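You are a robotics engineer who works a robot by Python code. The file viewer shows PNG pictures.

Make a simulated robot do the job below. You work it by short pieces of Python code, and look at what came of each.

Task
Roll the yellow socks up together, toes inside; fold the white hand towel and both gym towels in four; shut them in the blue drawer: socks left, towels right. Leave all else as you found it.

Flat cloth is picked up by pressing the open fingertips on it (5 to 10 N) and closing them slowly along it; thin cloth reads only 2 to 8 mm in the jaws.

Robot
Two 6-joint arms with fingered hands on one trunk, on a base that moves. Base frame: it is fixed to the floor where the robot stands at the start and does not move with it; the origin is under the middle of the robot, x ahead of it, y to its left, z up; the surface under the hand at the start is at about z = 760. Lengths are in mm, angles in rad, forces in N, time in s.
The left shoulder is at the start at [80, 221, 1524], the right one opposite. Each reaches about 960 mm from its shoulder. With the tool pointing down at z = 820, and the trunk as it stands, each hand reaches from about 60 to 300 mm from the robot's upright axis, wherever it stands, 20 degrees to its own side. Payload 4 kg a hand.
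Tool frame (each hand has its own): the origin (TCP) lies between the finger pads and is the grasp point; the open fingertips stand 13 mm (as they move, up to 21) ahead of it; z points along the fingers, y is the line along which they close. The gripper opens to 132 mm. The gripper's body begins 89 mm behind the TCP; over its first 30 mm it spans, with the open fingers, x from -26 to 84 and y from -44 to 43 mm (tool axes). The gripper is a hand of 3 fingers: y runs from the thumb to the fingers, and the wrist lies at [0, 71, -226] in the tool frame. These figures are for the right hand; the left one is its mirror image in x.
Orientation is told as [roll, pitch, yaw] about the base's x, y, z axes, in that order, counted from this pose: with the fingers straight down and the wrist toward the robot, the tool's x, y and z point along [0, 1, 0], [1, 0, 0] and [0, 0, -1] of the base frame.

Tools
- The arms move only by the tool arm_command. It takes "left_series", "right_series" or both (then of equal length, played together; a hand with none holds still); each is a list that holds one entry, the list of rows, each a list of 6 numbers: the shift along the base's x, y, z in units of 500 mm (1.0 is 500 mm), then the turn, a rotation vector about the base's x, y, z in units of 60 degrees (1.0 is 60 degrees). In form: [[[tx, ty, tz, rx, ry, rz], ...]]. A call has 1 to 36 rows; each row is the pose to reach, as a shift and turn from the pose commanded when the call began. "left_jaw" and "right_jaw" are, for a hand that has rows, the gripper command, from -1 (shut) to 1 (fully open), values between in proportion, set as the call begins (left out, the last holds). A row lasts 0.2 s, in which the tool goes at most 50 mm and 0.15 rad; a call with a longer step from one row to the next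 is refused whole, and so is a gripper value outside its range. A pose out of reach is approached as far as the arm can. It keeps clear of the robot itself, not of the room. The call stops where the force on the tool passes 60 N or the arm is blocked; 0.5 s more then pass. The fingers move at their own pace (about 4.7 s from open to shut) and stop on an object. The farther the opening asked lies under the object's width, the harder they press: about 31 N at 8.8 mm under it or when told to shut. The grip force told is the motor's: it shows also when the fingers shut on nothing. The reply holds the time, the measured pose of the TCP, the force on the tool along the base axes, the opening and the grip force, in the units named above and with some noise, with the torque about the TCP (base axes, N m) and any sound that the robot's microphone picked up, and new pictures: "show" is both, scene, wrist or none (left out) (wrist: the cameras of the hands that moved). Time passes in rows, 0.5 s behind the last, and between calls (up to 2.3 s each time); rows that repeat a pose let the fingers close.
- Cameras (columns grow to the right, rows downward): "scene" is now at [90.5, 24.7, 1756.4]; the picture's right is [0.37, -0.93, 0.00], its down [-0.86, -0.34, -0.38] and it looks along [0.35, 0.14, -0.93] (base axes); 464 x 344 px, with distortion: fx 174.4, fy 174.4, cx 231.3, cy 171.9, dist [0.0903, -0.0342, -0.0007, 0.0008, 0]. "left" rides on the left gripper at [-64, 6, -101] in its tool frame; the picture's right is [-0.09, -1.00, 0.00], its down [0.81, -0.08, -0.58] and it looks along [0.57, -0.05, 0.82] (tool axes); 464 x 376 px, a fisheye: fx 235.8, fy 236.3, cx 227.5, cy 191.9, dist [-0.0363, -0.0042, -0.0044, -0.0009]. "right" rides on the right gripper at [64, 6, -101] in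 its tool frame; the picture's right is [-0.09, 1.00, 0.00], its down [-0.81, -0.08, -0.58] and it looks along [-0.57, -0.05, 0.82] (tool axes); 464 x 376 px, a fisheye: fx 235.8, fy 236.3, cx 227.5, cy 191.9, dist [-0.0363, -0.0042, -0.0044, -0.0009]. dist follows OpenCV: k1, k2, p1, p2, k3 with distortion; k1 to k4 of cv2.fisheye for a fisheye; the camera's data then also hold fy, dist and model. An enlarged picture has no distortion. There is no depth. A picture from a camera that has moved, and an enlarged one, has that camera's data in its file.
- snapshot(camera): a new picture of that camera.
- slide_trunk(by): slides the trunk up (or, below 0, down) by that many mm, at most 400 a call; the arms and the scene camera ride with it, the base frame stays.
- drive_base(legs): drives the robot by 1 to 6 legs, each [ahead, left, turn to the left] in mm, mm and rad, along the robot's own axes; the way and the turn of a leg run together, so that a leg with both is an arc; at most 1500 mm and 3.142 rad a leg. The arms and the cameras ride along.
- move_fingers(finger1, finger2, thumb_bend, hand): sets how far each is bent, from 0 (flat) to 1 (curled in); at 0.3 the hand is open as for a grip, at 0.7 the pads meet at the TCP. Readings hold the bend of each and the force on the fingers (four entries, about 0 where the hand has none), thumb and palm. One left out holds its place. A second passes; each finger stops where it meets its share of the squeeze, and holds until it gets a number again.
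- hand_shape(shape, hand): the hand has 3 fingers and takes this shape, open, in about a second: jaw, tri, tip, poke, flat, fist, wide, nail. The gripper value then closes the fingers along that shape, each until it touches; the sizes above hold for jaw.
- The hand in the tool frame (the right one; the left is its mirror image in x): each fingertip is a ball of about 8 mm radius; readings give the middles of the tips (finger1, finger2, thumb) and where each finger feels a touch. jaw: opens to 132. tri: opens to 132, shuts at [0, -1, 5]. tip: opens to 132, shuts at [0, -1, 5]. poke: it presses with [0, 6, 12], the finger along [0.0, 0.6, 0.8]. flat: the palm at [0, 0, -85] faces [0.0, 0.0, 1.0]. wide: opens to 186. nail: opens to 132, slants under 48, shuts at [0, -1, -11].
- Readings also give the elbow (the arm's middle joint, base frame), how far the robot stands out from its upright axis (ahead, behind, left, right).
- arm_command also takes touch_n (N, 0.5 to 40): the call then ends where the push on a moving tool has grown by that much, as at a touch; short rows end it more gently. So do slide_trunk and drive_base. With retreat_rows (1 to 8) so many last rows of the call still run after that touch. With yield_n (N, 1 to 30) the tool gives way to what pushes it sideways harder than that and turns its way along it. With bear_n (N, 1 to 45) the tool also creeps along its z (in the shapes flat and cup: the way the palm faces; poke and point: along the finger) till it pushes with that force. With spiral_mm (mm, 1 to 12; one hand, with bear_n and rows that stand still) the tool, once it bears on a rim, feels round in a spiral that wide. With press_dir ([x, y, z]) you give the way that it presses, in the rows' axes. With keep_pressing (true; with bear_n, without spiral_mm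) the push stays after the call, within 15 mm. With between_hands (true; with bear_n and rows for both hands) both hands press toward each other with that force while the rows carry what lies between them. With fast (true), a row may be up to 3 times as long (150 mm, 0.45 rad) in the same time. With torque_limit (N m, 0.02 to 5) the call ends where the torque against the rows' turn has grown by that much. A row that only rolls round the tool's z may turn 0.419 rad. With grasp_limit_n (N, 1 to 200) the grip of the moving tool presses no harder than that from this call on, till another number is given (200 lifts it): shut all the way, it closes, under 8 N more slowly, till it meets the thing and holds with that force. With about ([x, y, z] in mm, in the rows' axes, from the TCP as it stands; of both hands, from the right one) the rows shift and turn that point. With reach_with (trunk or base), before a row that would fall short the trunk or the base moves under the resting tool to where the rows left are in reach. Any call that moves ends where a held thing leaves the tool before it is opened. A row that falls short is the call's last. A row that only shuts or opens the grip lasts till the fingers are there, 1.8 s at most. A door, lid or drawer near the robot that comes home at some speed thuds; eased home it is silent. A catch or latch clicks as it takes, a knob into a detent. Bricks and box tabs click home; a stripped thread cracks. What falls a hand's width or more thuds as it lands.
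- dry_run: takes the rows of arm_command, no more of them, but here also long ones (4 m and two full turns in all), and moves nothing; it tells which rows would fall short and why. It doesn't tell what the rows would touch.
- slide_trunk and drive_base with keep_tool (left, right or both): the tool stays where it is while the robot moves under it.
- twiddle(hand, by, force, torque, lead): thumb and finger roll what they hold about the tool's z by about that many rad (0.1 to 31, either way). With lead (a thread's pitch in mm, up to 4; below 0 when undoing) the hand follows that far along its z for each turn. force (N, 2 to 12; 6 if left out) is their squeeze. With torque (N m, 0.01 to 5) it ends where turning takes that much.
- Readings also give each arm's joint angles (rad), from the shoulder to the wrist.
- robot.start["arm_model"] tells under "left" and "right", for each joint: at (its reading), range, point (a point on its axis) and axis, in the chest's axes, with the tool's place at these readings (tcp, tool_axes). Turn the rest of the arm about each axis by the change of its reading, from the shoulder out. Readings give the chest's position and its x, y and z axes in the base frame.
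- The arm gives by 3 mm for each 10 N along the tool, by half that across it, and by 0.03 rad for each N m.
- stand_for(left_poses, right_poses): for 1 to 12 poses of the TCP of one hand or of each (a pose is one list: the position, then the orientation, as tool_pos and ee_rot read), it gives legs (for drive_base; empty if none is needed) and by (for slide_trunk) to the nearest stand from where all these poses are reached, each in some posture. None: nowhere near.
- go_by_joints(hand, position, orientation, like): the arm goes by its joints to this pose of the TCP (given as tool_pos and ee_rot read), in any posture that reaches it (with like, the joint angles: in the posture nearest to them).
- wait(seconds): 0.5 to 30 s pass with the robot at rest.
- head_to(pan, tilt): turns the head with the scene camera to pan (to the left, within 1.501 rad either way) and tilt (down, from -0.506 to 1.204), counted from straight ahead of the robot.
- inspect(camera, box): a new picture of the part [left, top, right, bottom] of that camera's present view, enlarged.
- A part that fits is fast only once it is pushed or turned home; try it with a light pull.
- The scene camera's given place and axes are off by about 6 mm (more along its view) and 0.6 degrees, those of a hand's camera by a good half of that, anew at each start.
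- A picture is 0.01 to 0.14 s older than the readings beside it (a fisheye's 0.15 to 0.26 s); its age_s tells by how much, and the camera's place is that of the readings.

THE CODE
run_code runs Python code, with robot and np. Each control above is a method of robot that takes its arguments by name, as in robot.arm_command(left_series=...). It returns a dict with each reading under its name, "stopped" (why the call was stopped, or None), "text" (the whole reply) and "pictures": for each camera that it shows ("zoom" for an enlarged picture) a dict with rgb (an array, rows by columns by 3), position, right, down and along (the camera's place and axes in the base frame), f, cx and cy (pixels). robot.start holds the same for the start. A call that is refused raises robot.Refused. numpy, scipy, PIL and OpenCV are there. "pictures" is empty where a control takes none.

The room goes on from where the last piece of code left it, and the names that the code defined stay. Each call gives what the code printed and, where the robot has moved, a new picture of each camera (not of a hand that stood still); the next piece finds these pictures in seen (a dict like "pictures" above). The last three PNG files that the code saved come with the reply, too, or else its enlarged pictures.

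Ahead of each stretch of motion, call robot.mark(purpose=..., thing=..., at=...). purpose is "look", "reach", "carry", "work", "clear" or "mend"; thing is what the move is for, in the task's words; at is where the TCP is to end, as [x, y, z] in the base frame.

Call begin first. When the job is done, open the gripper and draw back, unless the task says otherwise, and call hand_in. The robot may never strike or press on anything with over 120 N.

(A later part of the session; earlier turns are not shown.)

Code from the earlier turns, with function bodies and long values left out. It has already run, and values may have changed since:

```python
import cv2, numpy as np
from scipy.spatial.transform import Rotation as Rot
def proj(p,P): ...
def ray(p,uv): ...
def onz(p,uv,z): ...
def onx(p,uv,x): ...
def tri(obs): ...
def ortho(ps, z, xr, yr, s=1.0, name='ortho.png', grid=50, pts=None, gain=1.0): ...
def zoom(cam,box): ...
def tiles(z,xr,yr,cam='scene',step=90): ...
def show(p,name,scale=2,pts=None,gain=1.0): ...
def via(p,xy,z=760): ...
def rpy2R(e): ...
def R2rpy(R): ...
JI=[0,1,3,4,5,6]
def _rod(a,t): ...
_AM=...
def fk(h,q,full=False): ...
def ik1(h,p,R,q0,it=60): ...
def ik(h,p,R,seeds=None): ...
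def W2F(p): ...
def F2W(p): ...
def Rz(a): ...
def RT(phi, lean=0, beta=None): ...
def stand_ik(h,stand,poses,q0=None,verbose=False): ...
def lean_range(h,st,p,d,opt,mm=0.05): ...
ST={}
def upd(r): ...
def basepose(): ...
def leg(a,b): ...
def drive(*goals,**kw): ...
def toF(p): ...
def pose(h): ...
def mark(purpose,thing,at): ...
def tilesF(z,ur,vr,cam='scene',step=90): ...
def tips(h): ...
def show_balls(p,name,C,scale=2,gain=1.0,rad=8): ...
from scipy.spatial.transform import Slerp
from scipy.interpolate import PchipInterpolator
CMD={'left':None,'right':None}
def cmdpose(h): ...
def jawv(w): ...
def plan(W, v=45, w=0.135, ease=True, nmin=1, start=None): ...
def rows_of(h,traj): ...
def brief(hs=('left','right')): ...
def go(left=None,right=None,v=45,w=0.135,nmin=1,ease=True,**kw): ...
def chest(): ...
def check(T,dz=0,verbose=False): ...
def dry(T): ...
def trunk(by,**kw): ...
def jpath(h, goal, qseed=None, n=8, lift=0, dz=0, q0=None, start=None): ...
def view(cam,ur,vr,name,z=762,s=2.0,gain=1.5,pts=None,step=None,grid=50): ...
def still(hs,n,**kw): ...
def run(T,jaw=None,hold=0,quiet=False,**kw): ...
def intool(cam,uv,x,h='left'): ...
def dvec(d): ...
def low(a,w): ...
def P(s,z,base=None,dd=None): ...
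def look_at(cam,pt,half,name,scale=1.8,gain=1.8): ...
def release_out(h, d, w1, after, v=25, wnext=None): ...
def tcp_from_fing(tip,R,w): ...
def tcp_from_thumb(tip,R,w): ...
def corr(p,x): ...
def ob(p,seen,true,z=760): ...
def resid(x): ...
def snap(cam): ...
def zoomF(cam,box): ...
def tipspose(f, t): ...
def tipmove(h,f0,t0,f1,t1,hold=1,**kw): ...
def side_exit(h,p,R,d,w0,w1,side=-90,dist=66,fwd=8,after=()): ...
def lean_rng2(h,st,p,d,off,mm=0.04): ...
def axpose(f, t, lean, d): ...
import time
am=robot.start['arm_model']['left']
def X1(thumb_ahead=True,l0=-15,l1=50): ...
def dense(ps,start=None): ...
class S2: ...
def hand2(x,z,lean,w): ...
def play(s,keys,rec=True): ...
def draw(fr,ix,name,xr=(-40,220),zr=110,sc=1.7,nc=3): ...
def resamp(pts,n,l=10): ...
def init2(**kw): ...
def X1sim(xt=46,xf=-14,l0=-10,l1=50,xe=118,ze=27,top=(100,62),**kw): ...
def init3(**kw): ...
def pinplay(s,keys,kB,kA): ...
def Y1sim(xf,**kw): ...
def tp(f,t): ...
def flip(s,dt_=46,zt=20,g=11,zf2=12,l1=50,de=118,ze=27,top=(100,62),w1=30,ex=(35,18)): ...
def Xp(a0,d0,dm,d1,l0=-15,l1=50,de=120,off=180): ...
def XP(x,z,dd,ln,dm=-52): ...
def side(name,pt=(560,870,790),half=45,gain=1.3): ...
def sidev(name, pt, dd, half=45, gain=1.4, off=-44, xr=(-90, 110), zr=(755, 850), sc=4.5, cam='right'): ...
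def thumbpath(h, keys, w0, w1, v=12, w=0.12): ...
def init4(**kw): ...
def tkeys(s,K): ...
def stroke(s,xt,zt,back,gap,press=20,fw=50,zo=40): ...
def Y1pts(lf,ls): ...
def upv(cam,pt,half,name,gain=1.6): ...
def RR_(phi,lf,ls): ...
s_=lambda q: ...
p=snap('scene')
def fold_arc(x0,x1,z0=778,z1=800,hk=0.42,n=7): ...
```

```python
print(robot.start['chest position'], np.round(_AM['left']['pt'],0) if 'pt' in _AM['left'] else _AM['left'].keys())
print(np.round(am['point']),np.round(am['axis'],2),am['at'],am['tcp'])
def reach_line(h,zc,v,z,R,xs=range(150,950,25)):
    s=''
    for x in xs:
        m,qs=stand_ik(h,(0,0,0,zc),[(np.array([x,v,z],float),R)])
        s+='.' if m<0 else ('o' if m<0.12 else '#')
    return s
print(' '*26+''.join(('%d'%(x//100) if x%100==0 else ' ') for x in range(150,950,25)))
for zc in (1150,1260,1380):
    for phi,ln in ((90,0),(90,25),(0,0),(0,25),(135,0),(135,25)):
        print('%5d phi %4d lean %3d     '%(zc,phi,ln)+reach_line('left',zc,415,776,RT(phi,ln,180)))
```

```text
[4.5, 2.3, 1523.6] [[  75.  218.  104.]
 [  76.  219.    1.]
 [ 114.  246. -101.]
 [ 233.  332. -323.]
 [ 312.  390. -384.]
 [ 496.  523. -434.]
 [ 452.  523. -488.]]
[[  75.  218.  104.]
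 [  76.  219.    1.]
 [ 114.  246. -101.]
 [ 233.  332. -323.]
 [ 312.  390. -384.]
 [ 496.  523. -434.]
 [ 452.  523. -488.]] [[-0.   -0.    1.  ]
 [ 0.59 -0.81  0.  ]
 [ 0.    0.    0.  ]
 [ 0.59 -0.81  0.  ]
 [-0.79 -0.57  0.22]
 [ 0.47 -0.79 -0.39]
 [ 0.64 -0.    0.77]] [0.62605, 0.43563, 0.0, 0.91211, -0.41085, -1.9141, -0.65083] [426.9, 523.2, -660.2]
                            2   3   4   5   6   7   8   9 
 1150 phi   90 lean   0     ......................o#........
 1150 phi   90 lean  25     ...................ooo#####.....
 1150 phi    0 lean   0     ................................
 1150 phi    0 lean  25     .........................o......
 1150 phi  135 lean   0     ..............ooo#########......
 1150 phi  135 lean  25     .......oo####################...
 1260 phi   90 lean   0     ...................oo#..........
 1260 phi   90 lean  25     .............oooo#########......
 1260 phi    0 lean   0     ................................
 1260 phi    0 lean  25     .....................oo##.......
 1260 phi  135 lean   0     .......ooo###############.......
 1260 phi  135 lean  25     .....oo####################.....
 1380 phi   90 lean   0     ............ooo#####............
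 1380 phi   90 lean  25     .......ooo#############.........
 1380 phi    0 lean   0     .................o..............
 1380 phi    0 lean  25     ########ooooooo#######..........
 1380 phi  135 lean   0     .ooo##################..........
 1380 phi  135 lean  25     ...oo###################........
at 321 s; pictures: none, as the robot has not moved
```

```python
MARG=np.array([.15,.15,.3,.2,.14,.15])
def softik(h,pc,Rc,q,wt=30,wy=20,ws=4,it=40,qp=None):
    m=_AM[h]; lo,hi=m['rg'][JI,0]+MARG,m['rg'][JI,1]-MARG; q=np.array(q,float); qp=q[JI].copy() if qp is None else qp; W=np.array([wt,wt,wy],float)
    for k in range(it):
        Pp,Rr,pts,axs=fk(h,q,True); x=q[JI]
        ep=pc-Pp; er=Rot.from_matrix(Rc@Rr.T).as_rotvec(); vio=np.clip(x,lo,hi)-x; act=(np.abs(vio)>0)*600.
        J=np.r_[np.cross(axs,Pp-pts).T*2,axs.T*W[:,None],np.diag(act),np.eye(6)*ws]; e=np.r_[ep*2,er*W,vio*act,(qp-x)*ws]
        dq=np.linalg.solve(J.T@J+np.eye(6)*(30 if k>12 else 5),J.T@e); dq*=min(1,.25/(np.abs(dq).max()+1e-9)); q[JI]+=dq
        if np.abs(dq).max()<3e-4: break
    Pp,Rr=fk(h,q); return q,Rr,np.linalg.norm(pc-Pp),Rot.from_matrix(Rc@Rr.T).as_rotvec()
def curstand():
    o,_=chest(); return (o[0],o[1],basepose()[2],o[2])
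def soft(h,D,stand=None,q0=None,wts=None,sgn=None):
    u,v,psi,zc=curstand() if stand is None else stand; Rb=Rz(psi); o=np.array([u,v,zc]); out=[];dev=[];pe=[];qs=[]
    if q0 is None and stand is None: q0=ST[h+'_joint angles']
    for i,(p,R) in enumerate(D):
        pc=(np.array(p,float)-o)@Rb; Rc=Rb.T@R; kw={} if wts is None else dict(zip(('wt','wy'),wts[i] if np.ndim(wts)==2 else wts))
        if q0 is None:
            s=1 if h=='left' else -1; az=np.arctan2(pc[1]-s*218,pc[0]-75); best=None
            for a,b in ((0,0),(-.6,-2),(.6,2)):
                if sgn is not None and b*sgn<=0: continue
                q=np.zeros(7); q[JI]=[az,.3,1.3,a,-1.3,b]; r=softik(h,pc,Rc,q,ws=.3,it=80,**kw); c=r[2]/100+np.linalg.norm(r[3])
                if best is None or c<best[0]: best=(c,r)
            r=best[1]
        else: r=softik(h,pc,Rc,q0,**kw)
        q0=r[0]; qs.append(q0[JI]); out.append((np.array(p,float),Rb@r[1])); dev.append(np.degrees([np.linalg.norm(r[3][:2]),r[3][2]])); pe.append(r[2])
    return out,np.array(dev),np.array(pe),np.array(qs)
def rep(r): return 'start dev %s max tilt %.0f yaw %.0f end %s perr %.1f dq %.2f'%(np.round(r[1][0]),r[1][:,0].max(),np.abs(r[1][:,1]).max(),np.round(r[1][-1]),r[2].max(),np.abs(np.diff(r[3],axis=0)).max() if len(r[3])>1 else 0)
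t0=time.time()
for ax,zc in ((250,1300),(300,1300),(300,1380),(330,1380),(330,1440)):
  for phi in (90,115,135):
    h='left'; v=345
    ps=[(np.array([895,v,776.]),RT(phi))]+[(np.array([x,v,z]),RT(phi,55*min(1,s*1.3),180)) for s,x,z in fold_arc(895,430)]
    D=[ps[0]]+plan({h:ps[1:]},start={h:ps[0]},v=40)[h]
    print(ax,zc,phi,rep(soft(h,D,(ax,-70,0,zc),sgn=1)))
print(time.time()-t0)
```

```text
250 1300 90 start dev [ 0. -0.] max tilt 61 yaw 67 end [ 54. -67.] perr 17.0 dq 1.33
250 1300 115 start dev [ 0. -0.] max tilt 50 yaw 48 end [ 48. -48.] perr 4.8 dq 0.66
250 1300 135 start dev [ 0. -0.] max tilt 44 yaw 33 end [ 44. -33.] perr 3.6 dq 0.46
300 1300 90 start dev [ 2. -7.] max tilt 43 yaw 76 end [ 40. -76.] perr 3.0 dq 0.52
300 1300 115 start dev [ 0. -0.] max tilt 83 yaw 70 end [ 73. -69.] perr 9.1 dq 0.94
300 1300 135 start dev [ 0. -0.] max tilt 76 yaw 53 end [ 69. -52.] perr 8.1 dq 0.61
300 1380 90 start dev [ 0. -0.] max tilt 38 yaw 49 end [ 38. -26.] perr 9.0 dq 0.42
300 1380 115 start dev [ 0. -0.] max tilt 44 yaw 39 end [ 44. -26.] perr 3.7 dq 0.33
300 1380 135 start dev [ 0. -0.] max tilt 48 yaw 26 end [ 48. -19.] perr 1.9 dq 0.23
330 1380 90 start dev [ 0. -0.] max tilt 61 yaw 71 end [ 46. -26.] perr 11.2 dq 1.44
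330 1380 115 start dev [ 0. -0.] max tilt 52 yaw 52 end [ 51. -26.] perr 4.9 dq 0.60
330 1380 135 start dev [ 0. -0.] max tilt 55 yaw 36 end [ 55. -19.] perr 3.7 dq 0.37
330 1440 90 start dev [ 0. -0.] max tilt 45 yaw 30 end [ 45. -11.] perr 0.7 dq 0.34
330 1440 115 start dev [ 0. -0.] max tilt 51 yaw 27 end [ 51. -15.] perr 0.9 dq 0.27
330 1440 135 start dev [ 0. -0.] max tilt 55 yaw 20 end [55. -9.] perr 0.9 dq 0.24
0.8519928455352783
at 321 s; pictures: none, as the robot has not moved
```

```python
def D_(h,ps,v=40): return [ps[0]]+plan({h:ps[1:]},start={h:ps[0]},v=v)[h]
for a1,a2,zc in ((290,110,1390),(290,110,1440),(260,90,1390),(320,130,1440)):
  for h,v,sg,phi in (('left',345,1,90),('left',345,1,120),('left',345,1,135),('right',-485,-1,90),('right',-485,-1,120),('right',-485,1,-120)):
    A=lambda x,z,ln:(np.array([x,v,z],float),RT(phi,ln,180))
    r1=soft(h,D_(h,[A(895,776,0),A(835,860,15),A(745,945,30)]),(a1,-70,0,zc),sgn=sg)
    x=745-(a1-a2); st=(np.array([x,v,945.]),r1[0][-1][1]); q=np.zeros(7); q[JI]=r1[3][-1]
    r2=soft(h,D_(h,[st,A(480,875,45),A(430,800,55)]),(a2,-70,0,zc),q0=q)
    print(a1,a2,zc,h,phi,'|',rep(r1),'|',rep(r2))
```

```text
290 110 1390 left 90 | start dev [ 0. -0.] max tilt 4 yaw 10 end [  4. -10.] perr 0.1 dq 0.35 | start dev [ 0. -0.] max tilt 2 yaw 8 end [ 2. -8.] perr 0.1 dq 0.19
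290 110 1390 left 120 | start dev [ 0. -0.] max tilt 0 yaw 0 end [ 0. -0.] perr 0.0 dq 0.27 | start dev [ 0. -0.] max tilt 1 yaw 5 end [ 1. -5.] perr 0.0 dq 0.18
290 110 1390 left 135 | start dev [ 0. -0.] max tilt 0 yaw 0 end [ 0. -0.] perr 0.0 dq 0.24 | start dev [ 0. -0.] max tilt 0 yaw 1 end [ 0. -1.] perr 0.0 dq 0.18
290 110 1390 right 90 | start dev [ 0. -0.] max tilt 0 yaw 0 end [0. 0.] perr 0.0 dq 0.27 | start dev [0. 0.] max tilt 2 yaw 6 end [2. 6.] perr 0.0 dq 0.22
290 110 1390 right 120 | start dev [0. 0.] max tilt 0 yaw 0 end [0. 0.] perr 0.0 dq 0.24 | start dev [0. 0.] max tilt 4 yaw 15 end [ 3. 15.] perr 0.1 dq 0.23
290 110 1390 right -120 | start dev [0. 0.] max tilt 0 yaw 0 end [0. 0.] perr 0.0 dq 0.26 | start dev [0. 0.] max tilt 1 yaw 5 end [1. 5.] perr 0.0 dq 0.18
290 110 1440 left 90 | start dev [ 5. -3.] max tilt 5 yaw 6 end [ 2. -6.] perr 0.1 dq 0.54 | start dev [ 0. -0.] max tilt 1 yaw 3 end [ 1. -3.] perr 0.0 dq 0.19
290 110 1440 left 120 | start dev [ 0. -0.] max tilt 0 yaw 0 end [ 0. -0.] perr 0.0 dq 0.34 | start dev [ 0. -0.] max tilt 1 yaw 2 end [ 1. -2.] perr 0.0 dq 0.18
290 110 1440 left 135 | start dev [ 0. -0.] max tilt 0 yaw 0 end [ 0. -0.] perr 0.0 dq 0.29 | start dev [ 0. -0.] max tilt 0 yaw 0 end [ 0. -0.] perr 0.0 dq 0.18
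290 110 1440 right 90 | start dev [ 0. -0.] max tilt 0 yaw 0 end [0. 0.] perr 0.0 dq 0.33 | start dev [0. 0.] max tilt 2 yaw 7 end [2. 7.] perr 0.0 dq 0.22
290 110 1440 right 120 | start dev [0. 0.] max tilt 0 yaw 1 end [0. 0.] perr 0.0 dq 0.27 | start dev [0. 0.] max tilt 3 yaw 13 end [ 2. 11.] perr 0.1 dq 0.39
290 110 1440 right -120 | start dev [0. 0.] max tilt 0 yaw 0 end [0. 0.] perr 0.0 dq 0.33 | start dev [0. 0.] max tilt 1 yaw 2 end [1. 2.] perr 0.0 dq 0.18
260 90 1390 left 90 | start dev [ 3. -2.] max tilt 3 yaw 8 end [ 3. -8.] perr 0.1 dq 0.49 | start dev [ 0. -0.] max tilt 1 yaw 5 end [ 1. -4.] perr 0.0 dq 0.19
260 90 1390 left 120 | start dev [ 0. -0.] max tilt 0 yaw 0 end [ 0. -0.] perr 0.0 dq 0.31 | start dev [ 0. -0.] max tilt 0 yaw 1 end [ 0. -1.] perr 0.0 dq 0.18
260 90 1390 left 135 | start dev [ 0. -0.] max tilt 0 yaw 0 end [ 0. -0.] perr 0.0 dq 0.28 | start dev [ 0. -0.] max tilt 0 yaw 0 end [ 0. -0.] perr 0.0 dq 0.18
260 90 1390 right 90 | start dev [ 0. -0.] max tilt 0 yaw 0 end [0. 0.] perr 0.0 dq 0.31 | start dev [0. 0.] max tilt 1 yaw 5 end [1. 5.] perr 0.0 dq 0.22
260 90 1390 right 120 | start dev [0. 0.] max tilt 0 yaw 0 end [0. 0.] perr 0.0 dq 0.26 | start dev [0. 0.] max tilt 3 yaw 12 end [ 2. 12.] perr 0.1 dq 0.20
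260 90 1390 right -120 | start dev [0. 0.] max tilt 0 yaw 0 end [0. 0.] perr 0.0 dq 0.31 | start dev [0. 0.] max tilt 0 yaw 1 end [0. 1.] perr 0.0 dq 0.18
320 130 1440 left 90 | start dev [ 0. -0.] max tilt 3 yaw 8 end [ 3. -8.] perr 0.0 dq 0.38 | start dev [ 0. -0.] max tilt 2 yaw 6 end [ 2. -6.] perr 0.1 dq 0.23
320 130 1440 left 120 | start dev [ 0. -0.] max tilt 0 yaw 0 end [ 0. -0.] perr 0.0 dq 0.28 | start dev [ 0. -0.] max tilt 2 yaw 6 end [ 2. -6.] perr 0.1 dq 0.22
320 130 1440 left 135 | start dev [ 0. -0.] max tilt 0 yaw 0 end [ 0. -0.] perr 0.0 dq 0.25 | start dev [ 0. -0.] max tilt 1 yaw 4 end [ 1. -4.] perr 0.0 dq 0.21
320 130 1440 right 90 | start dev [ 0. -0.] max tilt 0 yaw 0 end [0. 0.] perr 0.0 dq 0.28 | start dev [0. 0.] max tilt 3 yaw 10 end [ 3. 10.] perr 0.1 dq 0.26
320 130 1440 right 120 | start dev [0. 0.] max tilt 0 yaw 1 end [0. 1.] perr 0.0 dq 0.24 | start dev [0. 0.] max tilt 4 yaw 15 end [ 3. 14.] perr 0.1 dq 0.46
320 130 1440 right -120 | start dev [0. 0.] max tilt 0 yaw 0 end [0. 0.] perr 0.0 dq 0.28 | start dev [0. 0.] max tilt 2 yaw 6 end [2. 6.] perr 0.1 dq 0.22
at 321 s; pictures: none, as the robot has not moved
```

```python
for a1,a2,zc in ((290,110,1390),(290,110,1330),(250,70,1330)):
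  for h,v,sg,phi in (('left',345,1,180),('left',345,1,165),('left',345,1,150),('left',345,1,45),('left',345,1,20),('left',345,1,0),('right',-485,-1,45),('right',-485,-1,0)):
    A=lambda x,z,ln:(np.array([x,v,z],float),RT(phi,ln,180))
    r1=soft(h,D_(h,[A(905,776,0),A(835,860,15),A(745,945,30)]),(a1,-70,0,zc),sgn=sg)
    x=745-(a1-a2); st=(np.array([x,v,945.]),r1[0][-1][1]); q=np.zeros(7); q[JI]=r1[3][-1]
    r2=soft(h,D_(h,[st,A(480,875,45),A(430,800,55)]),(a2,-70,0,zc),q0=q)
    print(a1,a2,zc,h,phi,'|',rep(r1),'|',rep(r2),np.round(r2[3][-1],1))
```

```text
290 110 1390 left 180 | start dev [0. 0.] max tilt 0 yaw 0 end [ 0. -0.] perr 0.0 dq 0.22 | start dev [ 0. -0.] max tilt 1 yaw 1 end [ 0. -0.] perr 0.0 dq 0.24 [ 1.5 -0.4  1.6  1.7 -1.5  1.2]
290 110 1390 left 165 | start dev [0. 0.] max tilt 0 yaw 0 end [ 0. -0.] perr 0.0 dq 0.23 | start dev [ 0. -0.] max tilt 1 yaw 0 end [ 0. -0.] perr 0.0 dq 0.20 [ 1.5 -0.4  1.6  1.6 -1.7  1. ]
290 110 1390 left 150 | start dev [ 0. -0.] max tilt 0 yaw 0 end [ 0. -0.] perr 0.0 dq 0.24 | start dev [ 0. -0.] max tilt 0 yaw 0 end [ 0. -0.] perr 0.0 dq 0.19 [ 1.5 -0.3  1.6  1.5 -1.8  0.8]
290 110 1390 left 45 | start dev [ 7. -2.] max tilt 94 yaw 83 end [ 18. -18.] perr 4.5 dq 1.79 | start dev [ 0. -0.] max tilt 5 yaw 7 end [ 0. -0.] perr 0.1 dq 0.19 [ 1.2 -0.3  1.8  0.5 -1.8 -0.6]
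290 110 1390 left 20 | start dev [ 9. -0.] max tilt 45 yaw 109 end [23. -7.] perr 3.5 dq 1.97 | start dev [ 0. -0.] max tilt 3 yaw 2 end [ 0. -0.] perr 0.0 dq 0.14 [ 1.2 -0.4  1.9  0.3 -1.6 -0.9]
290 110 1390 left 0 | start dev [8. 1.] max tilt 101 yaw 103 end [20.  8.] perr 5.9 dq 1.86 | start dev [0. 0.] max tilt 0 yaw 0 end [ 0. -0.] perr 0.0 dq 0.15 [ 1.1 -0.4  2.   0.2 -1.4 -1.1]
290 110 1390 right 45 | start dev [ 0. -0.] max tilt 2 yaw 2 end [ 1. -1.] perr 0.0 dq 0.44 | start dev [ 0. -0.] max tilt 1 yaw 1 end [0. 1.] perr 0.0 dq 0.20 [ 1.  -0.6  2.   0.1 -0.8 -1.6]
290 110 1390 right 0 | start dev [ 7. -1.] max tilt 105 yaw 102 end [20. -8.] perr 5.9 dq 1.87 | start dev [ 0. -0.] max tilt 0 yaw 0 end [0. 0.] perr 0.0 dq 0.15 [ 1.1 -0.4  2.   0.2 -1.4 -1.1]
290 110 1330 left 180 | start dev [0. 0.] max tilt 2 yaw 4 end [2. 4.] perr 0.1 dq 0.20 | start dev [0. 0.] max tilt 1 yaw 1 end [ 0. -0.] perr 0.0 dq 0.21 [ 1.5 -0.5  1.8  1.7 -1.5  1.4]
290 110 1330 left 165 | start dev [0. 0.] max tilt 0 yaw 0 end [0. 0.] perr 0.0 dq 0.21 | start dev [0. 0.] max tilt 1 yaw 0 end [ 0. -0.] perr 0.0 dq 0.20 [ 1.5 -0.4  1.8  1.6 -1.7  1.2]
290 110 1330 left 150 | start dev [0. 0.] max tilt 0 yaw 0 end [ 0. -0.] perr 0.0 dq 0.21 | start dev [ 0. -0.] max tilt 0 yaw 0 end [ 0. -0.] perr 0.0 dq 0.19 [ 1.5 -0.4  1.8  1.5 -1.8  1. ]
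290 110 1330 left 45 | start dev [ 14. -26.] max tilt 30 yaw 26 end [ 30. -17.] perr 0.8 dq 0.29 | start dev [1. 0.] max tilt 11 yaw 11 end [ 3. -6.] perr 0.3 dq 0.19 [ 1.2 -0.4  2.1  0.6 -1.9 -0.5]
290 110 1330 left 20 | start dev [31. -0.] max tilt 36 yaw 7 end [36. -1.] perr 0.8 dq 0.22 | start dev [0. 0.] max tilt 12 yaw 3 end [ 0. -0.] perr 0.3 dq 0.15 [ 1.2 -0.4  2.1  0.4 -1.8 -0.8]
290 110 1330 left 0 | start dev [18. 25.] max tilt 32 yaw 25 end [32. 13.] perr 0.8 dq 0.27 | start dev [0. 1.] max tilt 8 yaw 6 end [ 0. -0.] perr 0.3 dq 0.14 [ 1.1 -0.4  2.2  0.2 -1.6 -1.1]
290 110 1330 right 45 | start dev [ 0. -0.] max tilt 8 yaw 21 end [  6. -21.] perr 0.7 dq 0.37 | start dev [ 0. -1.] max tilt 11 yaw 15 end [0. 0.] perr 0.3 dq 0.34 [ 1.  -0.6  2.2  0.1 -1.  -1.6]
290 110 1330 right 0 | start dev [ 19. -25.] max tilt 32 yaw 25 end [ 32. -13.] perr 0.8 dq 0.27 | start dev [ 0. -1.] max tilt 9 yaw 7 end [0. 0.] perr 0.3 dq 0.15 [ 1.1 -0.4  2.2  0.2 -1.6 -1.1]
250 70 1330 left 180 | start dev [0. 0.] max tilt 0 yaw 0 end [ 0. -0.] perr 0.0 dq 0.23 | start dev [ 0. -0.] max tilt 1 yaw 1 end [ 0. -0.] perr 0.0 dq 0.24 [ 1.3 -0.4  1.8  1.7 -1.3  1.3]
250 70 1330 left 165 | start dev [0. 0.] max tilt 0 yaw 0 end [ 0. -0.] perr 0.0 dq 0.23 | start dev [ 0. -0.] max tilt 1 yaw 0 end [ 0. -0.] perr 0.0 dq 0.21 [ 1.3 -0.4  1.8  1.7 -1.5  1.2]
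250 70 1330 left 150 | start dev [0. 0.] max tilt 0 yaw 0 end [ 0. -0.] perr 0.0 dq 0.24 | start dev [ 0. -0.] max tilt 0 yaw 0 end [ 0. -0.] perr 0.0 dq 0.19 [ 1.3 -0.4  1.8  1.6 -1.6  1. ]
250 70 1330 left 45 | start dev [ 8. -2.] max tilt 62 yaw 77 end [ 23. -22.] perr 3.1 dq 1.70 | start dev [ 0. -0.] max tilt 9 yaw 12 end [ 1. -3.] perr 0.1 dq 0.20 [ 1.1 -0.3  2.   0.6 -1.9 -0.4]
250 70 1330 left 20 | start dev [ 8. -0.] max tilt 61 yaw 102 end [ 30. -10.] perr 5.8 dq 1.79 | start dev [0. 0.] max tilt 8 yaw 6 end [ 0. -0.] perr 0.2 dq 0.15 [ 1.  -0.3  2.1  0.4 -1.8 -0.7]
250 70 1330 left 0 | start dev [9. 2.] max tilt 65 yaw 101 end [28.  3.] perr 4.2 dq 1.85 | start dev [0. 0.] max tilt 5 yaw 3 end [ 0. -0.] perr 0.2 dq 0.15 [ 1.  -0.4  2.1  0.2 -1.6 -0.9]
250 70 1330 right 45 | start dev [ 1. -1.] max tilt 8 yaw 8 end [ 8. -7.] perr 0.1 dq 0.55 | start dev [ 0. -0.] max tilt 7 yaw 6 end [0. 0.] perr 0.2 dq 0.27 [ 0.8 -0.5  2.2 -0.1 -1.  -1.4]
250 70 1330 right 0 | start dev [ 8. -2.] max tilt 68 yaw 102 end [28. -3.] perr 4.3 dq 1.86 | start dev [ 0. -0.] max tilt 5 yaw 4 end [0. 0.] perr 0.2 dq 0.15 [ 0.9 -0.4  2.1  0.2 -1.6 -0.9]
at 321 s; pictures: none, as the robot has not moved
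```

```python
mark('reach','white hand towel (far corners)',(900,345,780))
drive((55,530,0),(70,70,0),(285,-70,0))
CMD['left']=CMD['right']=None
r=upd(robot.head_to(pan=0.0,tilt=1.0)); brief()
p=snap('scene'); show(p,'a.png',2,gain=1.1)
PS_W0=view('scene',(330,1030),(-600,480),'b.png',z=764,s=1.1,gain=1.0)
```

```text
drive [[ -84.84  -52.18   -0.79]
 [  15.   -460.      0.  ]
 [ 215.   -140.      0.  ]] stopped None -> [294.  -61.8   0.2]
  left p [ 726.  -191.   881.5] y [ 0.01  1.   -0.07] z [-0.   -0.07 -1.  ] F [-1.  -0.9 -0.3] w 61.9 g 0.1 tipz [873.8 874.7 880.3] ff [0.0, 0.1, 0.0, 0.1, 0.0, 0.1] q [-0.64  0.18  1.72  0.6  -1.42  2.26]
  right p [ 524.7 -346.7  859.3] y [-0.08  1.    0.  ] z [-0.  0. -1.] F [-0.5 -0.  -0.1] w 32.6 g 0.1 tipz [854.1 854.  855.3] ff [0.1, 0.0, 0.0, 0.0, 0.1, 0.1] q [-0.06 -0.66  2.38 -0.7  -1.68 -1.68]
at 328 s; pictures: scene, right, left, a.png, b.png
```

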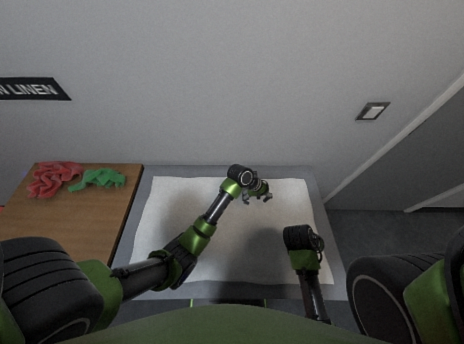

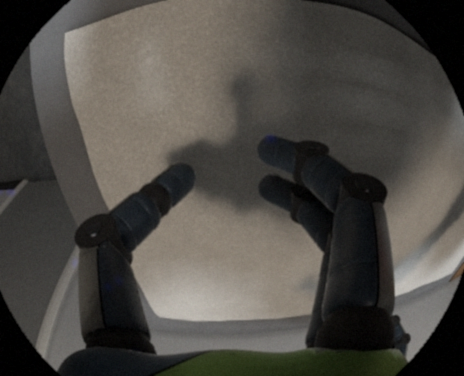

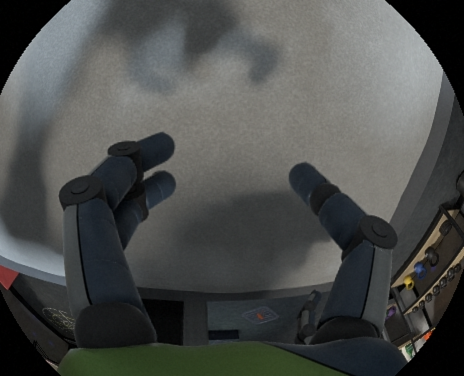

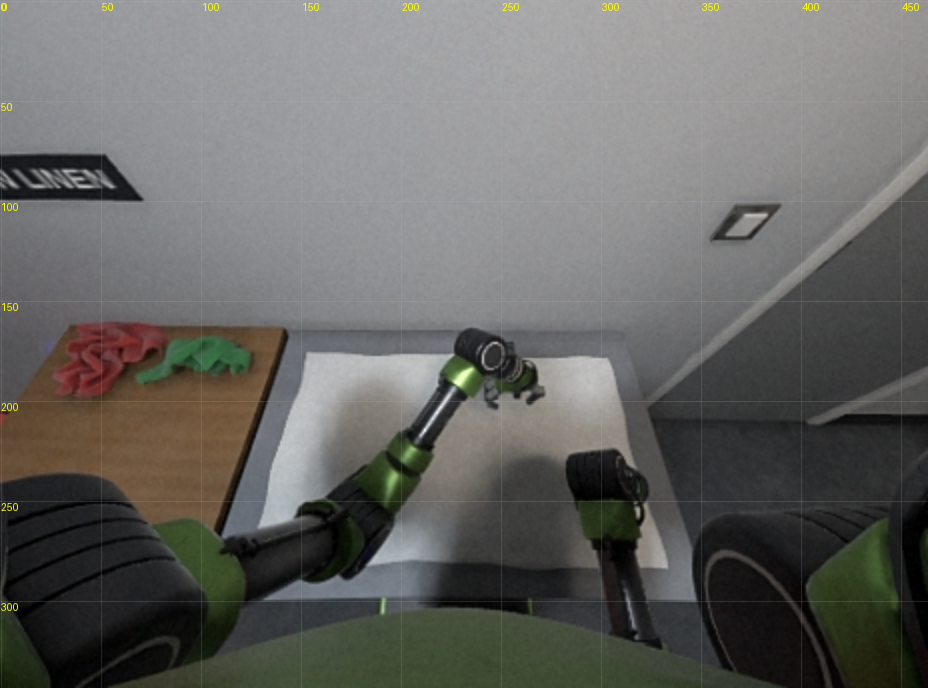

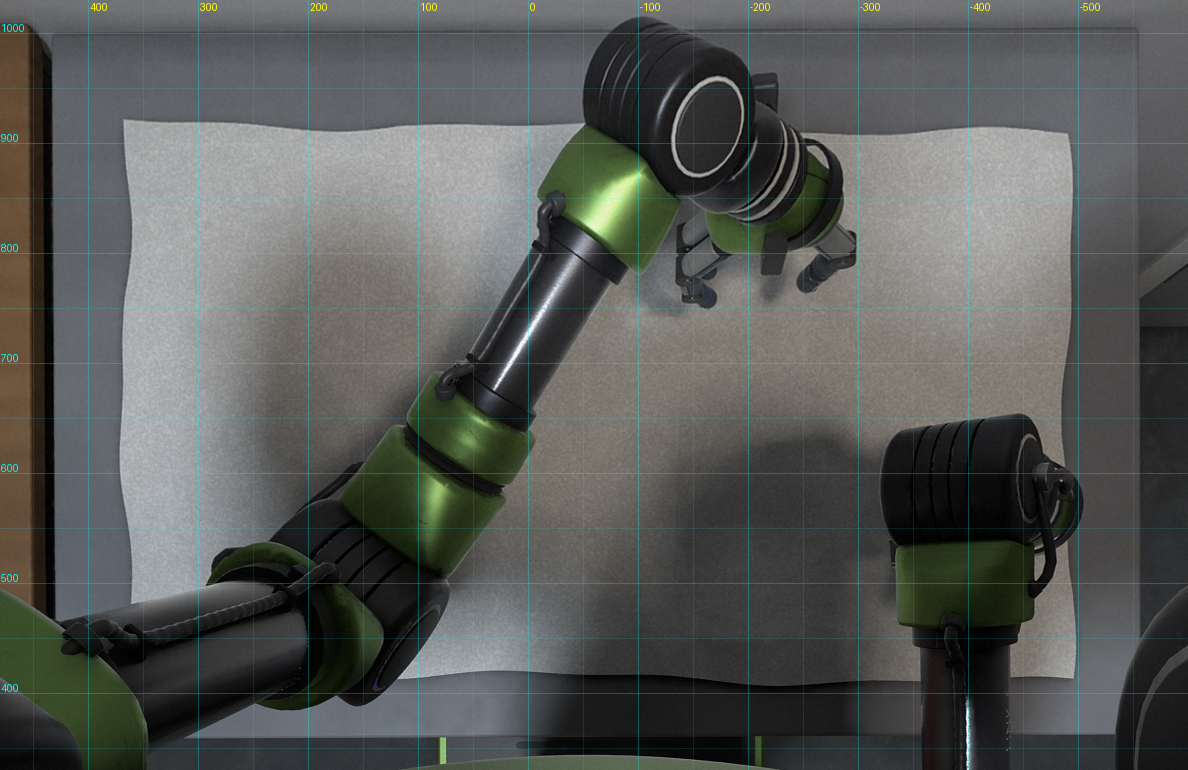

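```python
def q7(q6): q=np.zeros(7); q[JI]=q6; return q
def solve(h,pose_,sgn,stand=None):
    r=soft(h,[pose_],stand or curstand(),sgn=sgn); return r[3][0],r[1][0],r[2][0]
def both(TL,TR):
    # play two row lists together; the shorter one is stretched
    n=max(len(TL),len(TR)); out={}
    for h,T in (('left',TL),('right',TR)):
        if len(T)<n:
            T=plan({h:T},v=1e3,w=10,nmin=n)[h] if False else T
            ps=[cmdpose(h)]+T; t=np.arange(len(ps)); tt=np.linspace(0,t[-1],n+1)[1:]
            Pp=PchipInterpolator(t,np.array([p for p,_ in ps]))(tt); Rr=Slerp(t,Rot.from_matrix(np.array([R for _,R in ps])))(tt).as_matrix(); T=list(zip(Pp,Rr))
        out[h]=T
    return out
GL=(np.array([904,338,815.]),RT(178,3,-2)); GR=(np.array([892,-462,815.]),RT(182,3,2))
qL=solve('left',GL,1); qR=solve('right',GR,1); print(qL,qR)
TL=plan({'left':jpath('left',GL,qseed=qL[0],n=8,lift=20)},v=45,w=.14)['left']
TR=plan({'right':jpath('right',GR,qseed=qR[0],n=12,lift=25)},v=45,w=.145)['right']
print(len(TL),len(TR)); T=both(TL,TR); check(T)
for h in T: print(np.round([p for p,_ in T[h]][::4]).tolist())
```

```text
(array([ 0.37,  0.35,  1.29,  0.28, -1.06,  2.67]), array([0.  , 0.01]), np.float64(4.254704540606534e-05)) (array([ 0.37,  0.3 ,  1.37,  0.27, -1.09,  2.69]), array([ 0.  , -0.01]), np.float64(1.7429120605186705e-05))
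15 36
 check left rows 36 margin 0.33 at 35 err 0.000 maxdq 0.03 q end [ 0.37  0.36  1.29  0.28 -1.06  2.67]
 check right rows 36 margin 0.20 at 0 err 0.000 maxdq 0.14 q end [ 0.37  0.31  1.37  0.26 -1.09  2.69]
[[731.0, -187.0, 881.0], [776.0, -146.0, 880.0], [822.0, -92.0, 877.0], [859.0, -32.0, 873.0], [888.0, 32.0, 867.0], [907.0, 100.0, 858.0], [917.0, 169.0, 847.0], [917.0, 238.0, 834.0], [910.0, 309.0, 821.0]]
[[537.0, -344.0, 857.0], [632.0, -336.0, 851.0], [715.0, -351.0, 860.0], [776.0, -389.0, 874.0], [811.0, -434.0, 878.0], [826.0, -473.0, 870.0], [833.0, -495.0, 849.0], [843.0, -494.0, 826.0], [867.0, -477.0, 814.0]]
at 328 s; pictures: none, as the robot has not moved
```

```python
run(T,jaw={'left':42,'right':42})
view('left',(820,980),(260,420),'a.png',z=764,s=4,gain=1.2)
view('right',(810,970),(-550,-390),'b.png',z=764,s=4,gain=1.2)
PS_W1=view('scene',(330,1030),(-600,480),'c.png',z=764,s=1.1,gain=1.0)
```

```text
left p [903.7 337.8 814.8] y [-1.    0.03  0.05] z [-0.05  0.   -1.  ] F [-1.2 -1.2 -0.3] w 42.7 g 0.2 tipz [811.9 811.7 808.9] ff [0.0, 0.0, 0.0, 0.1, 0.0, 0.0] q [ 0.37  0.34  1.33  0.27 -1.08  2.68]
  right p [ 891.7 -460.9  815.1] y [-1.   -0.03  0.06] z [-0.06 -0.   -1.  ] F [-0.9  0.4  0.6] w 42.0 g 0.1 tipz [811.2 811.4 809.5] ff [0.1, 0.0, 0.0, 0.0, 0.0, 0.0] q [ 0.38  0.3   1.4   0.27 -1.1   2.69]
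at 337 s; pictures: scene, right, left, a.png, b.png, c.png
```

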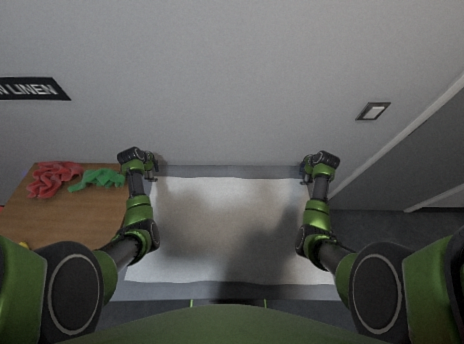

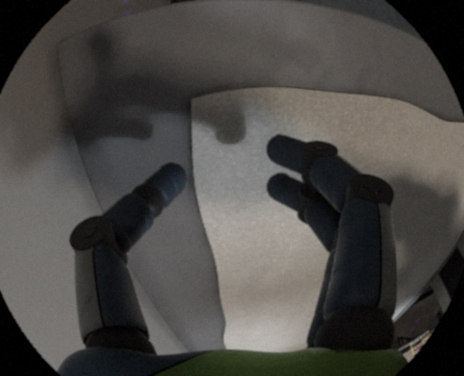

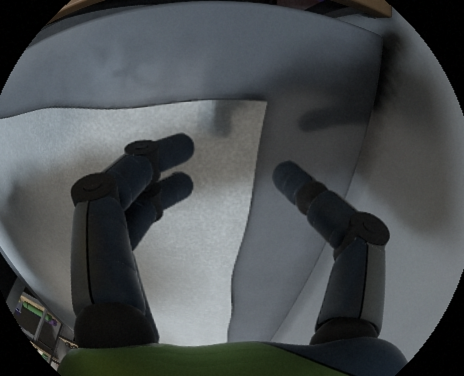

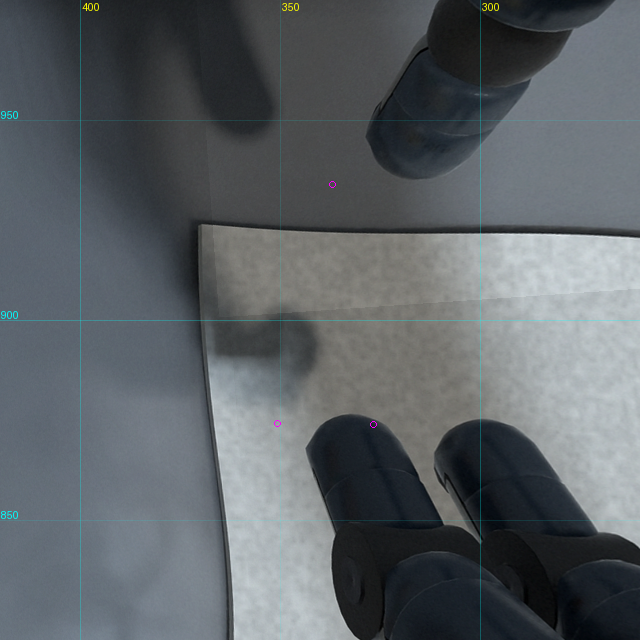

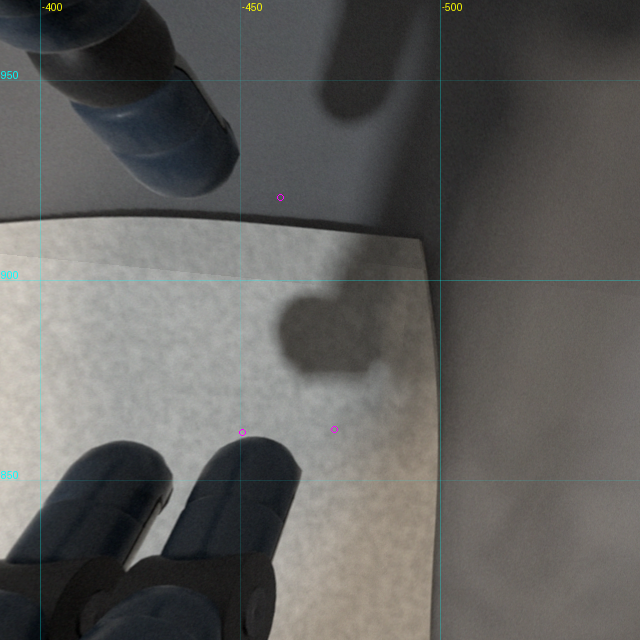

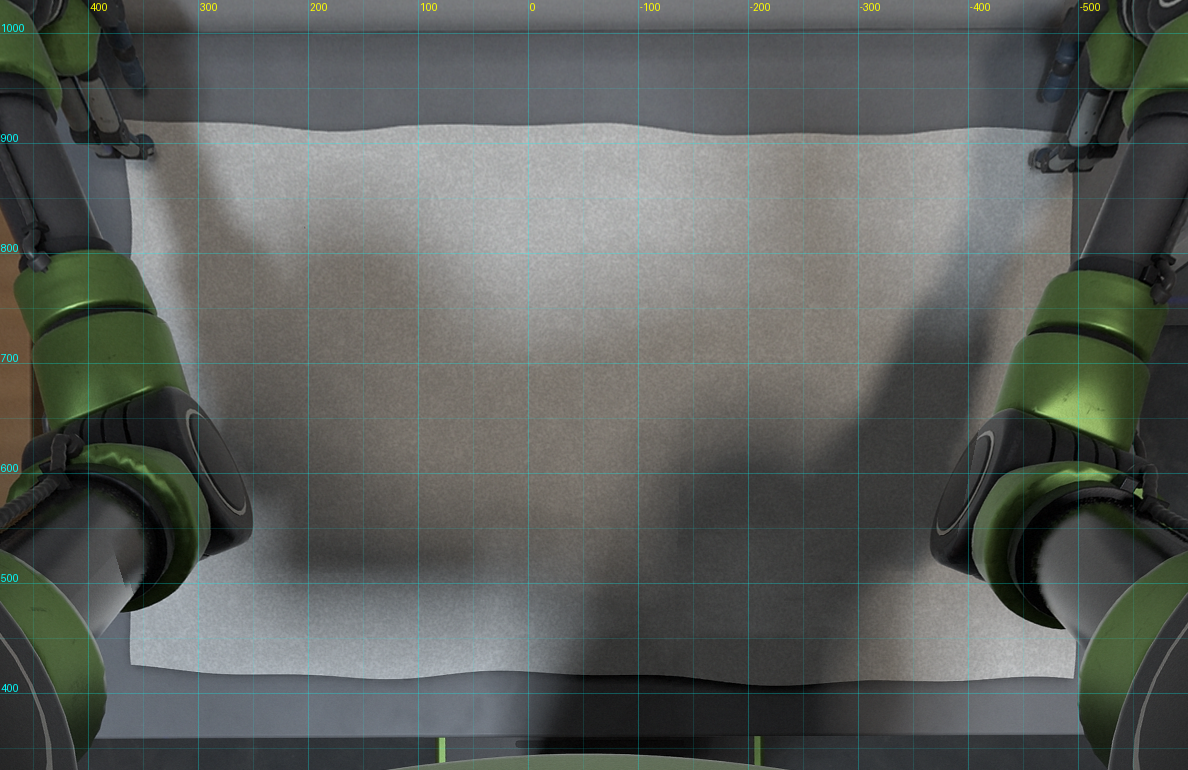

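```python
def edge_pinch(G,w0,bear=6,lim=18,zc=780,frac=1.0):
    # G: hand -> (xy,R); fingers stay, the thumb sweeps in
    go(**{h:[((g[0][0],g[0][1],zc+12),g[1]),((g[0][0],g[0][1],zc),g[1])] for h,g in G.items()},v=16,quiet=True)
    still(list(G),3,bear_n=bear)
    n=int(np.ceil(w0/5.6))+1; T={}
    for h,g in G.items():
        p,_=pose(h); y=g[1][:,1].copy(); y[2]=0; y/=np.linalg.norm(y); p=np.array([g[0][0],g[0][1],p[2]])
        T[h]=[(p+y*frac*min((w0-3)/2,2.8*(i+1)),g[1]) for i in range(n)]
    return run(T,bear_n=bear,jaw={h:0 for h in G},grasp_limit_n=lim)
mark('work','white hand towel (pinch the far corners)',(885,340,776))
edge_pinch({'left':((905,340),GL[1]),'right':((897,-466),GR[1])},42)
pl,pr=pose('left')[0],pose('right')[0]
go(left=[(pl+[-12,0,22],RT(178,2,180))],right=[(pr+[-12,0,22],RT(182,2,180))],v=12)
z=look_at('left',pl+[-10,0,15],110,'a.png',2.0,1.3)
z=look_at('right',pr+[-10,0,15],110,'b.png',2.0,1.3)
```

```text
note: ['left_mean force: [-1.35, -1.52, 3.2]', 'left_touch: [-, -, [0.9, -31.8, 13.7]]', 'right_mean force: [0.2, 0.53, 1.59]', 'right_touch: [-, -, [0.4, -33.2, 13.9]]']
  left p [905.6 339.9 776. ] y [-1.    0.03  0.05] z [-0.05  0.   -1.  ] F [-2.  -1.9  7.5] w 42.3 g 0.0 tipz [772.8 772.7 770. ] ff [0.0, 0.1, 0.0, 0.0, 5.5, 0.0] q [ 0.37  0.35  1.19  0.3  -0.95  2.63]
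  right p [ 896.4 -465.6  776.7] y [-1.   -0.03  0.05] z [-0.05 -0.   -1.  ] F [0.5 1.  3.6] w 42.3 g 0.0 tipz [772.7 772.9 771.2] ff [0.0, 0.0, 0.0, 0.0, 2.3, 0.0] q [ 0.38  0.32  1.24  0.29 -0.98  2.64]
  note: ['left_mean force: [-0.65, -0.94, 7.78]', 'right_mean force: [-0.44, -0.17, 7.74]']
  left p [883.6 340.5 776.6] y [-1.    0.03  0.05] z [-0.05 -0.   -1.  ] F [-2.2 -1.2  6. ] w 1.4 g 18.1 tipz [772.5 772.1 774. ] ff [0.0, 0.1, 0.0, 0.0, 0.1, 0.1] q [ 0.39  0.3   1.27  0.3  -1.    2.63]
  right p [ 876.8 -466.3  777. ] y [-1.   -0.03  0.06] z [-0.06 -0.   -1.  ] F [-1.1  0.2  7.5] w 5.1 g 17.9 tipz [772.9 771.5 771.9] ff [0.0, 0.1, 0.0, 0.0, 0.0, 0.0] q [ 0.39  0.27  1.31  0.3  -1.    2.63]
  left p [871.6 339.5 797.4] y [-1.    0.03 -0.03] z [ 0.03  0.   -1.  ] F [-0.9 -2.1 -0.4] w 2.0 g 17.7 tipz [793.  793.8 794.4] ff [0.0, 0.0, 0.1, 0.1, 0.0, 0.0] q [ 0.41  0.21  1.44  0.35 -1.    2.6 ]
  right p [ 865.4 -466.2  798.7] y [-1.   -0.04 -0.04] z [ 0.04 -0.   -1.  ] F [-0.6  1.3 -0.7] w 5.1 g 18.1 tipz [794.9 794.1 797.1] ff [0.1, 0.1, 0.0, 0.1, 0.1, 0.0] q [ 0.42  0.18  1.48  0.36 -1.01  2.59]
at 344 s; pictures: scene, right, left, a.png, b.png
```

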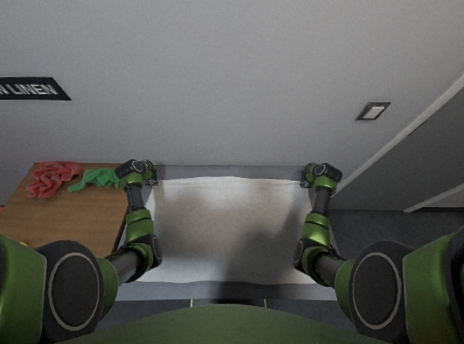

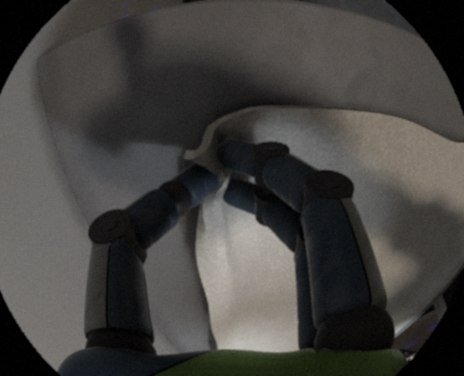

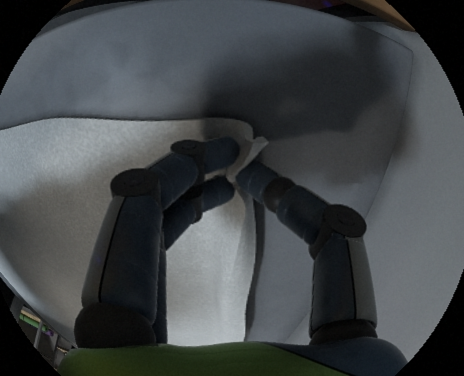

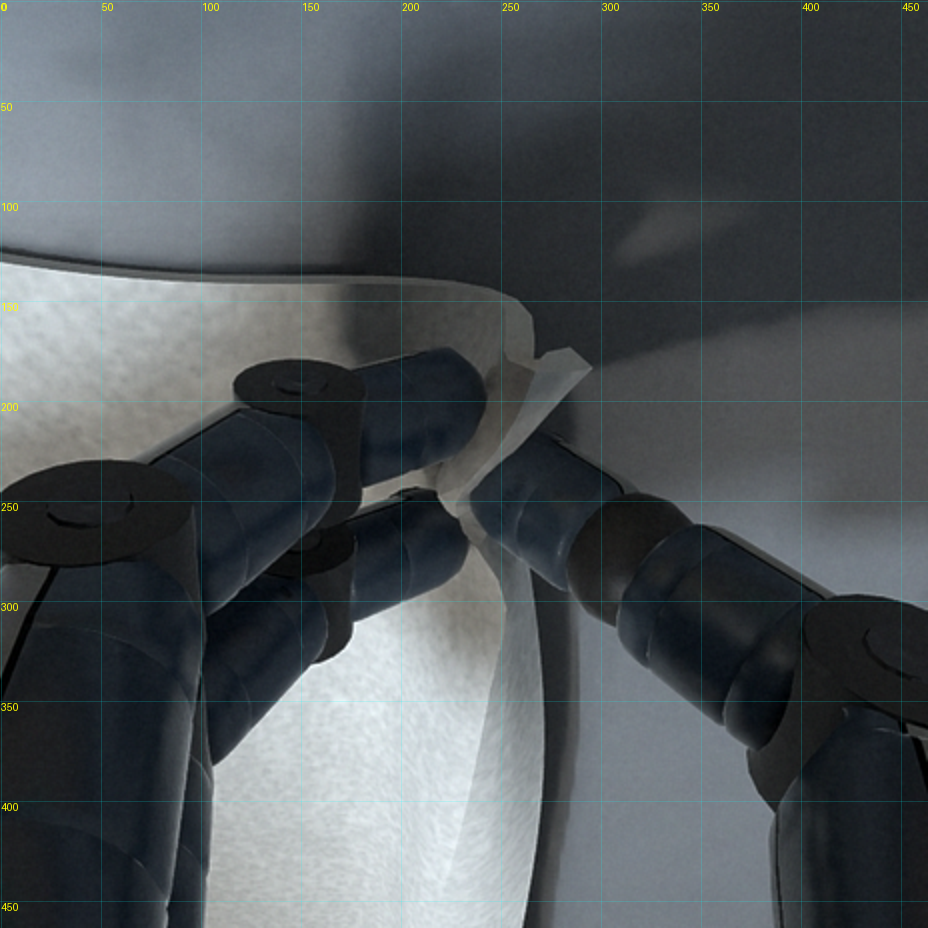

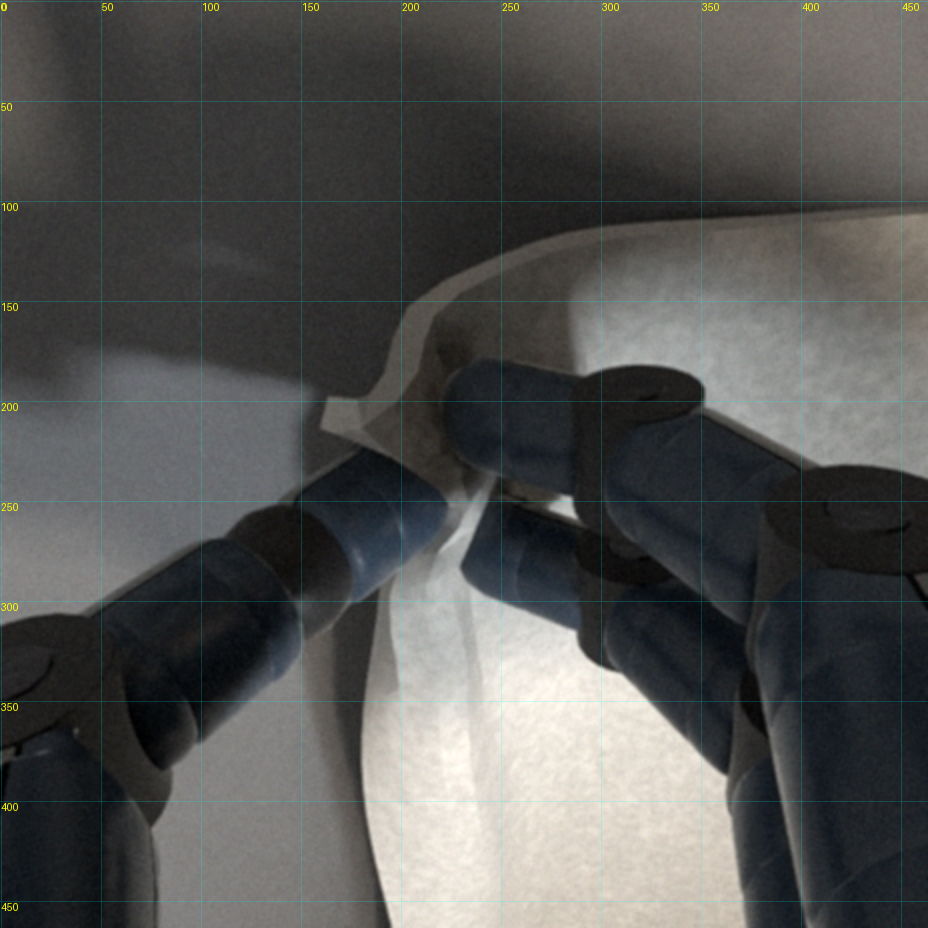

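```python
mark('work','white hand towel (fold far edge to near edge)',(462,335,795))
def A2(x,z,ln,dv=0): return (np.array([x,338-dv,z],float),RT(178,ln,180)),(np.array([x-10,-466+dv,z],float),RT(182,ln,180))
W=[A2(828,868,15,3),A2(748,942,30,4)]
T=plan({'left':[w[0] for w in W],'right':[w[1] for w in W]},v=30); check(T)
run(T)
p=snap('scene'); show(p,'a.png',2,gain=1.2)
```

```text
check left rows 8 margin 0.38 at 7 err 0.000 maxdq 0.14 q end [ 0.73 -0.27  2.19  0.86 -1.02  2.26]
 check right rows 8 margin 0.35 at 7 err 0.000 maxdq 0.14 q end [ 0.75 -0.3   2.22  0.87 -1.03  2.25]
  left p [748.6 333.7 941.4] y [-0.87  0.04 -0.5 ] z [ 0.5   0.01 -0.87] F [-0.7 -0.8 -1.8] w 2.0 g 17.8 tipz [935.6 935.5 943.8] ff [0.1, 0.1, 0.0, 0.0, 0.0, 0.0] q [ 0.72 -0.28  2.2   0.86 -1.01  2.26]
  right p [ 738.8 -462.6  941.8] y [-0.86 -0.04 -0.5 ] z [ 0.5  -0.   -0.87] F [-0.   1.8 -2.1] w 4.9 g 17.8 tipz [936.9 936.1 946.7] ff [0.1, 0.0, 0.0, 0.1, 0.0, 0.1] q [ 0.76 -0.3   2.22  0.88 -1.04  2.24]
at 347 s; pictures: scene, right, left, a.png
```

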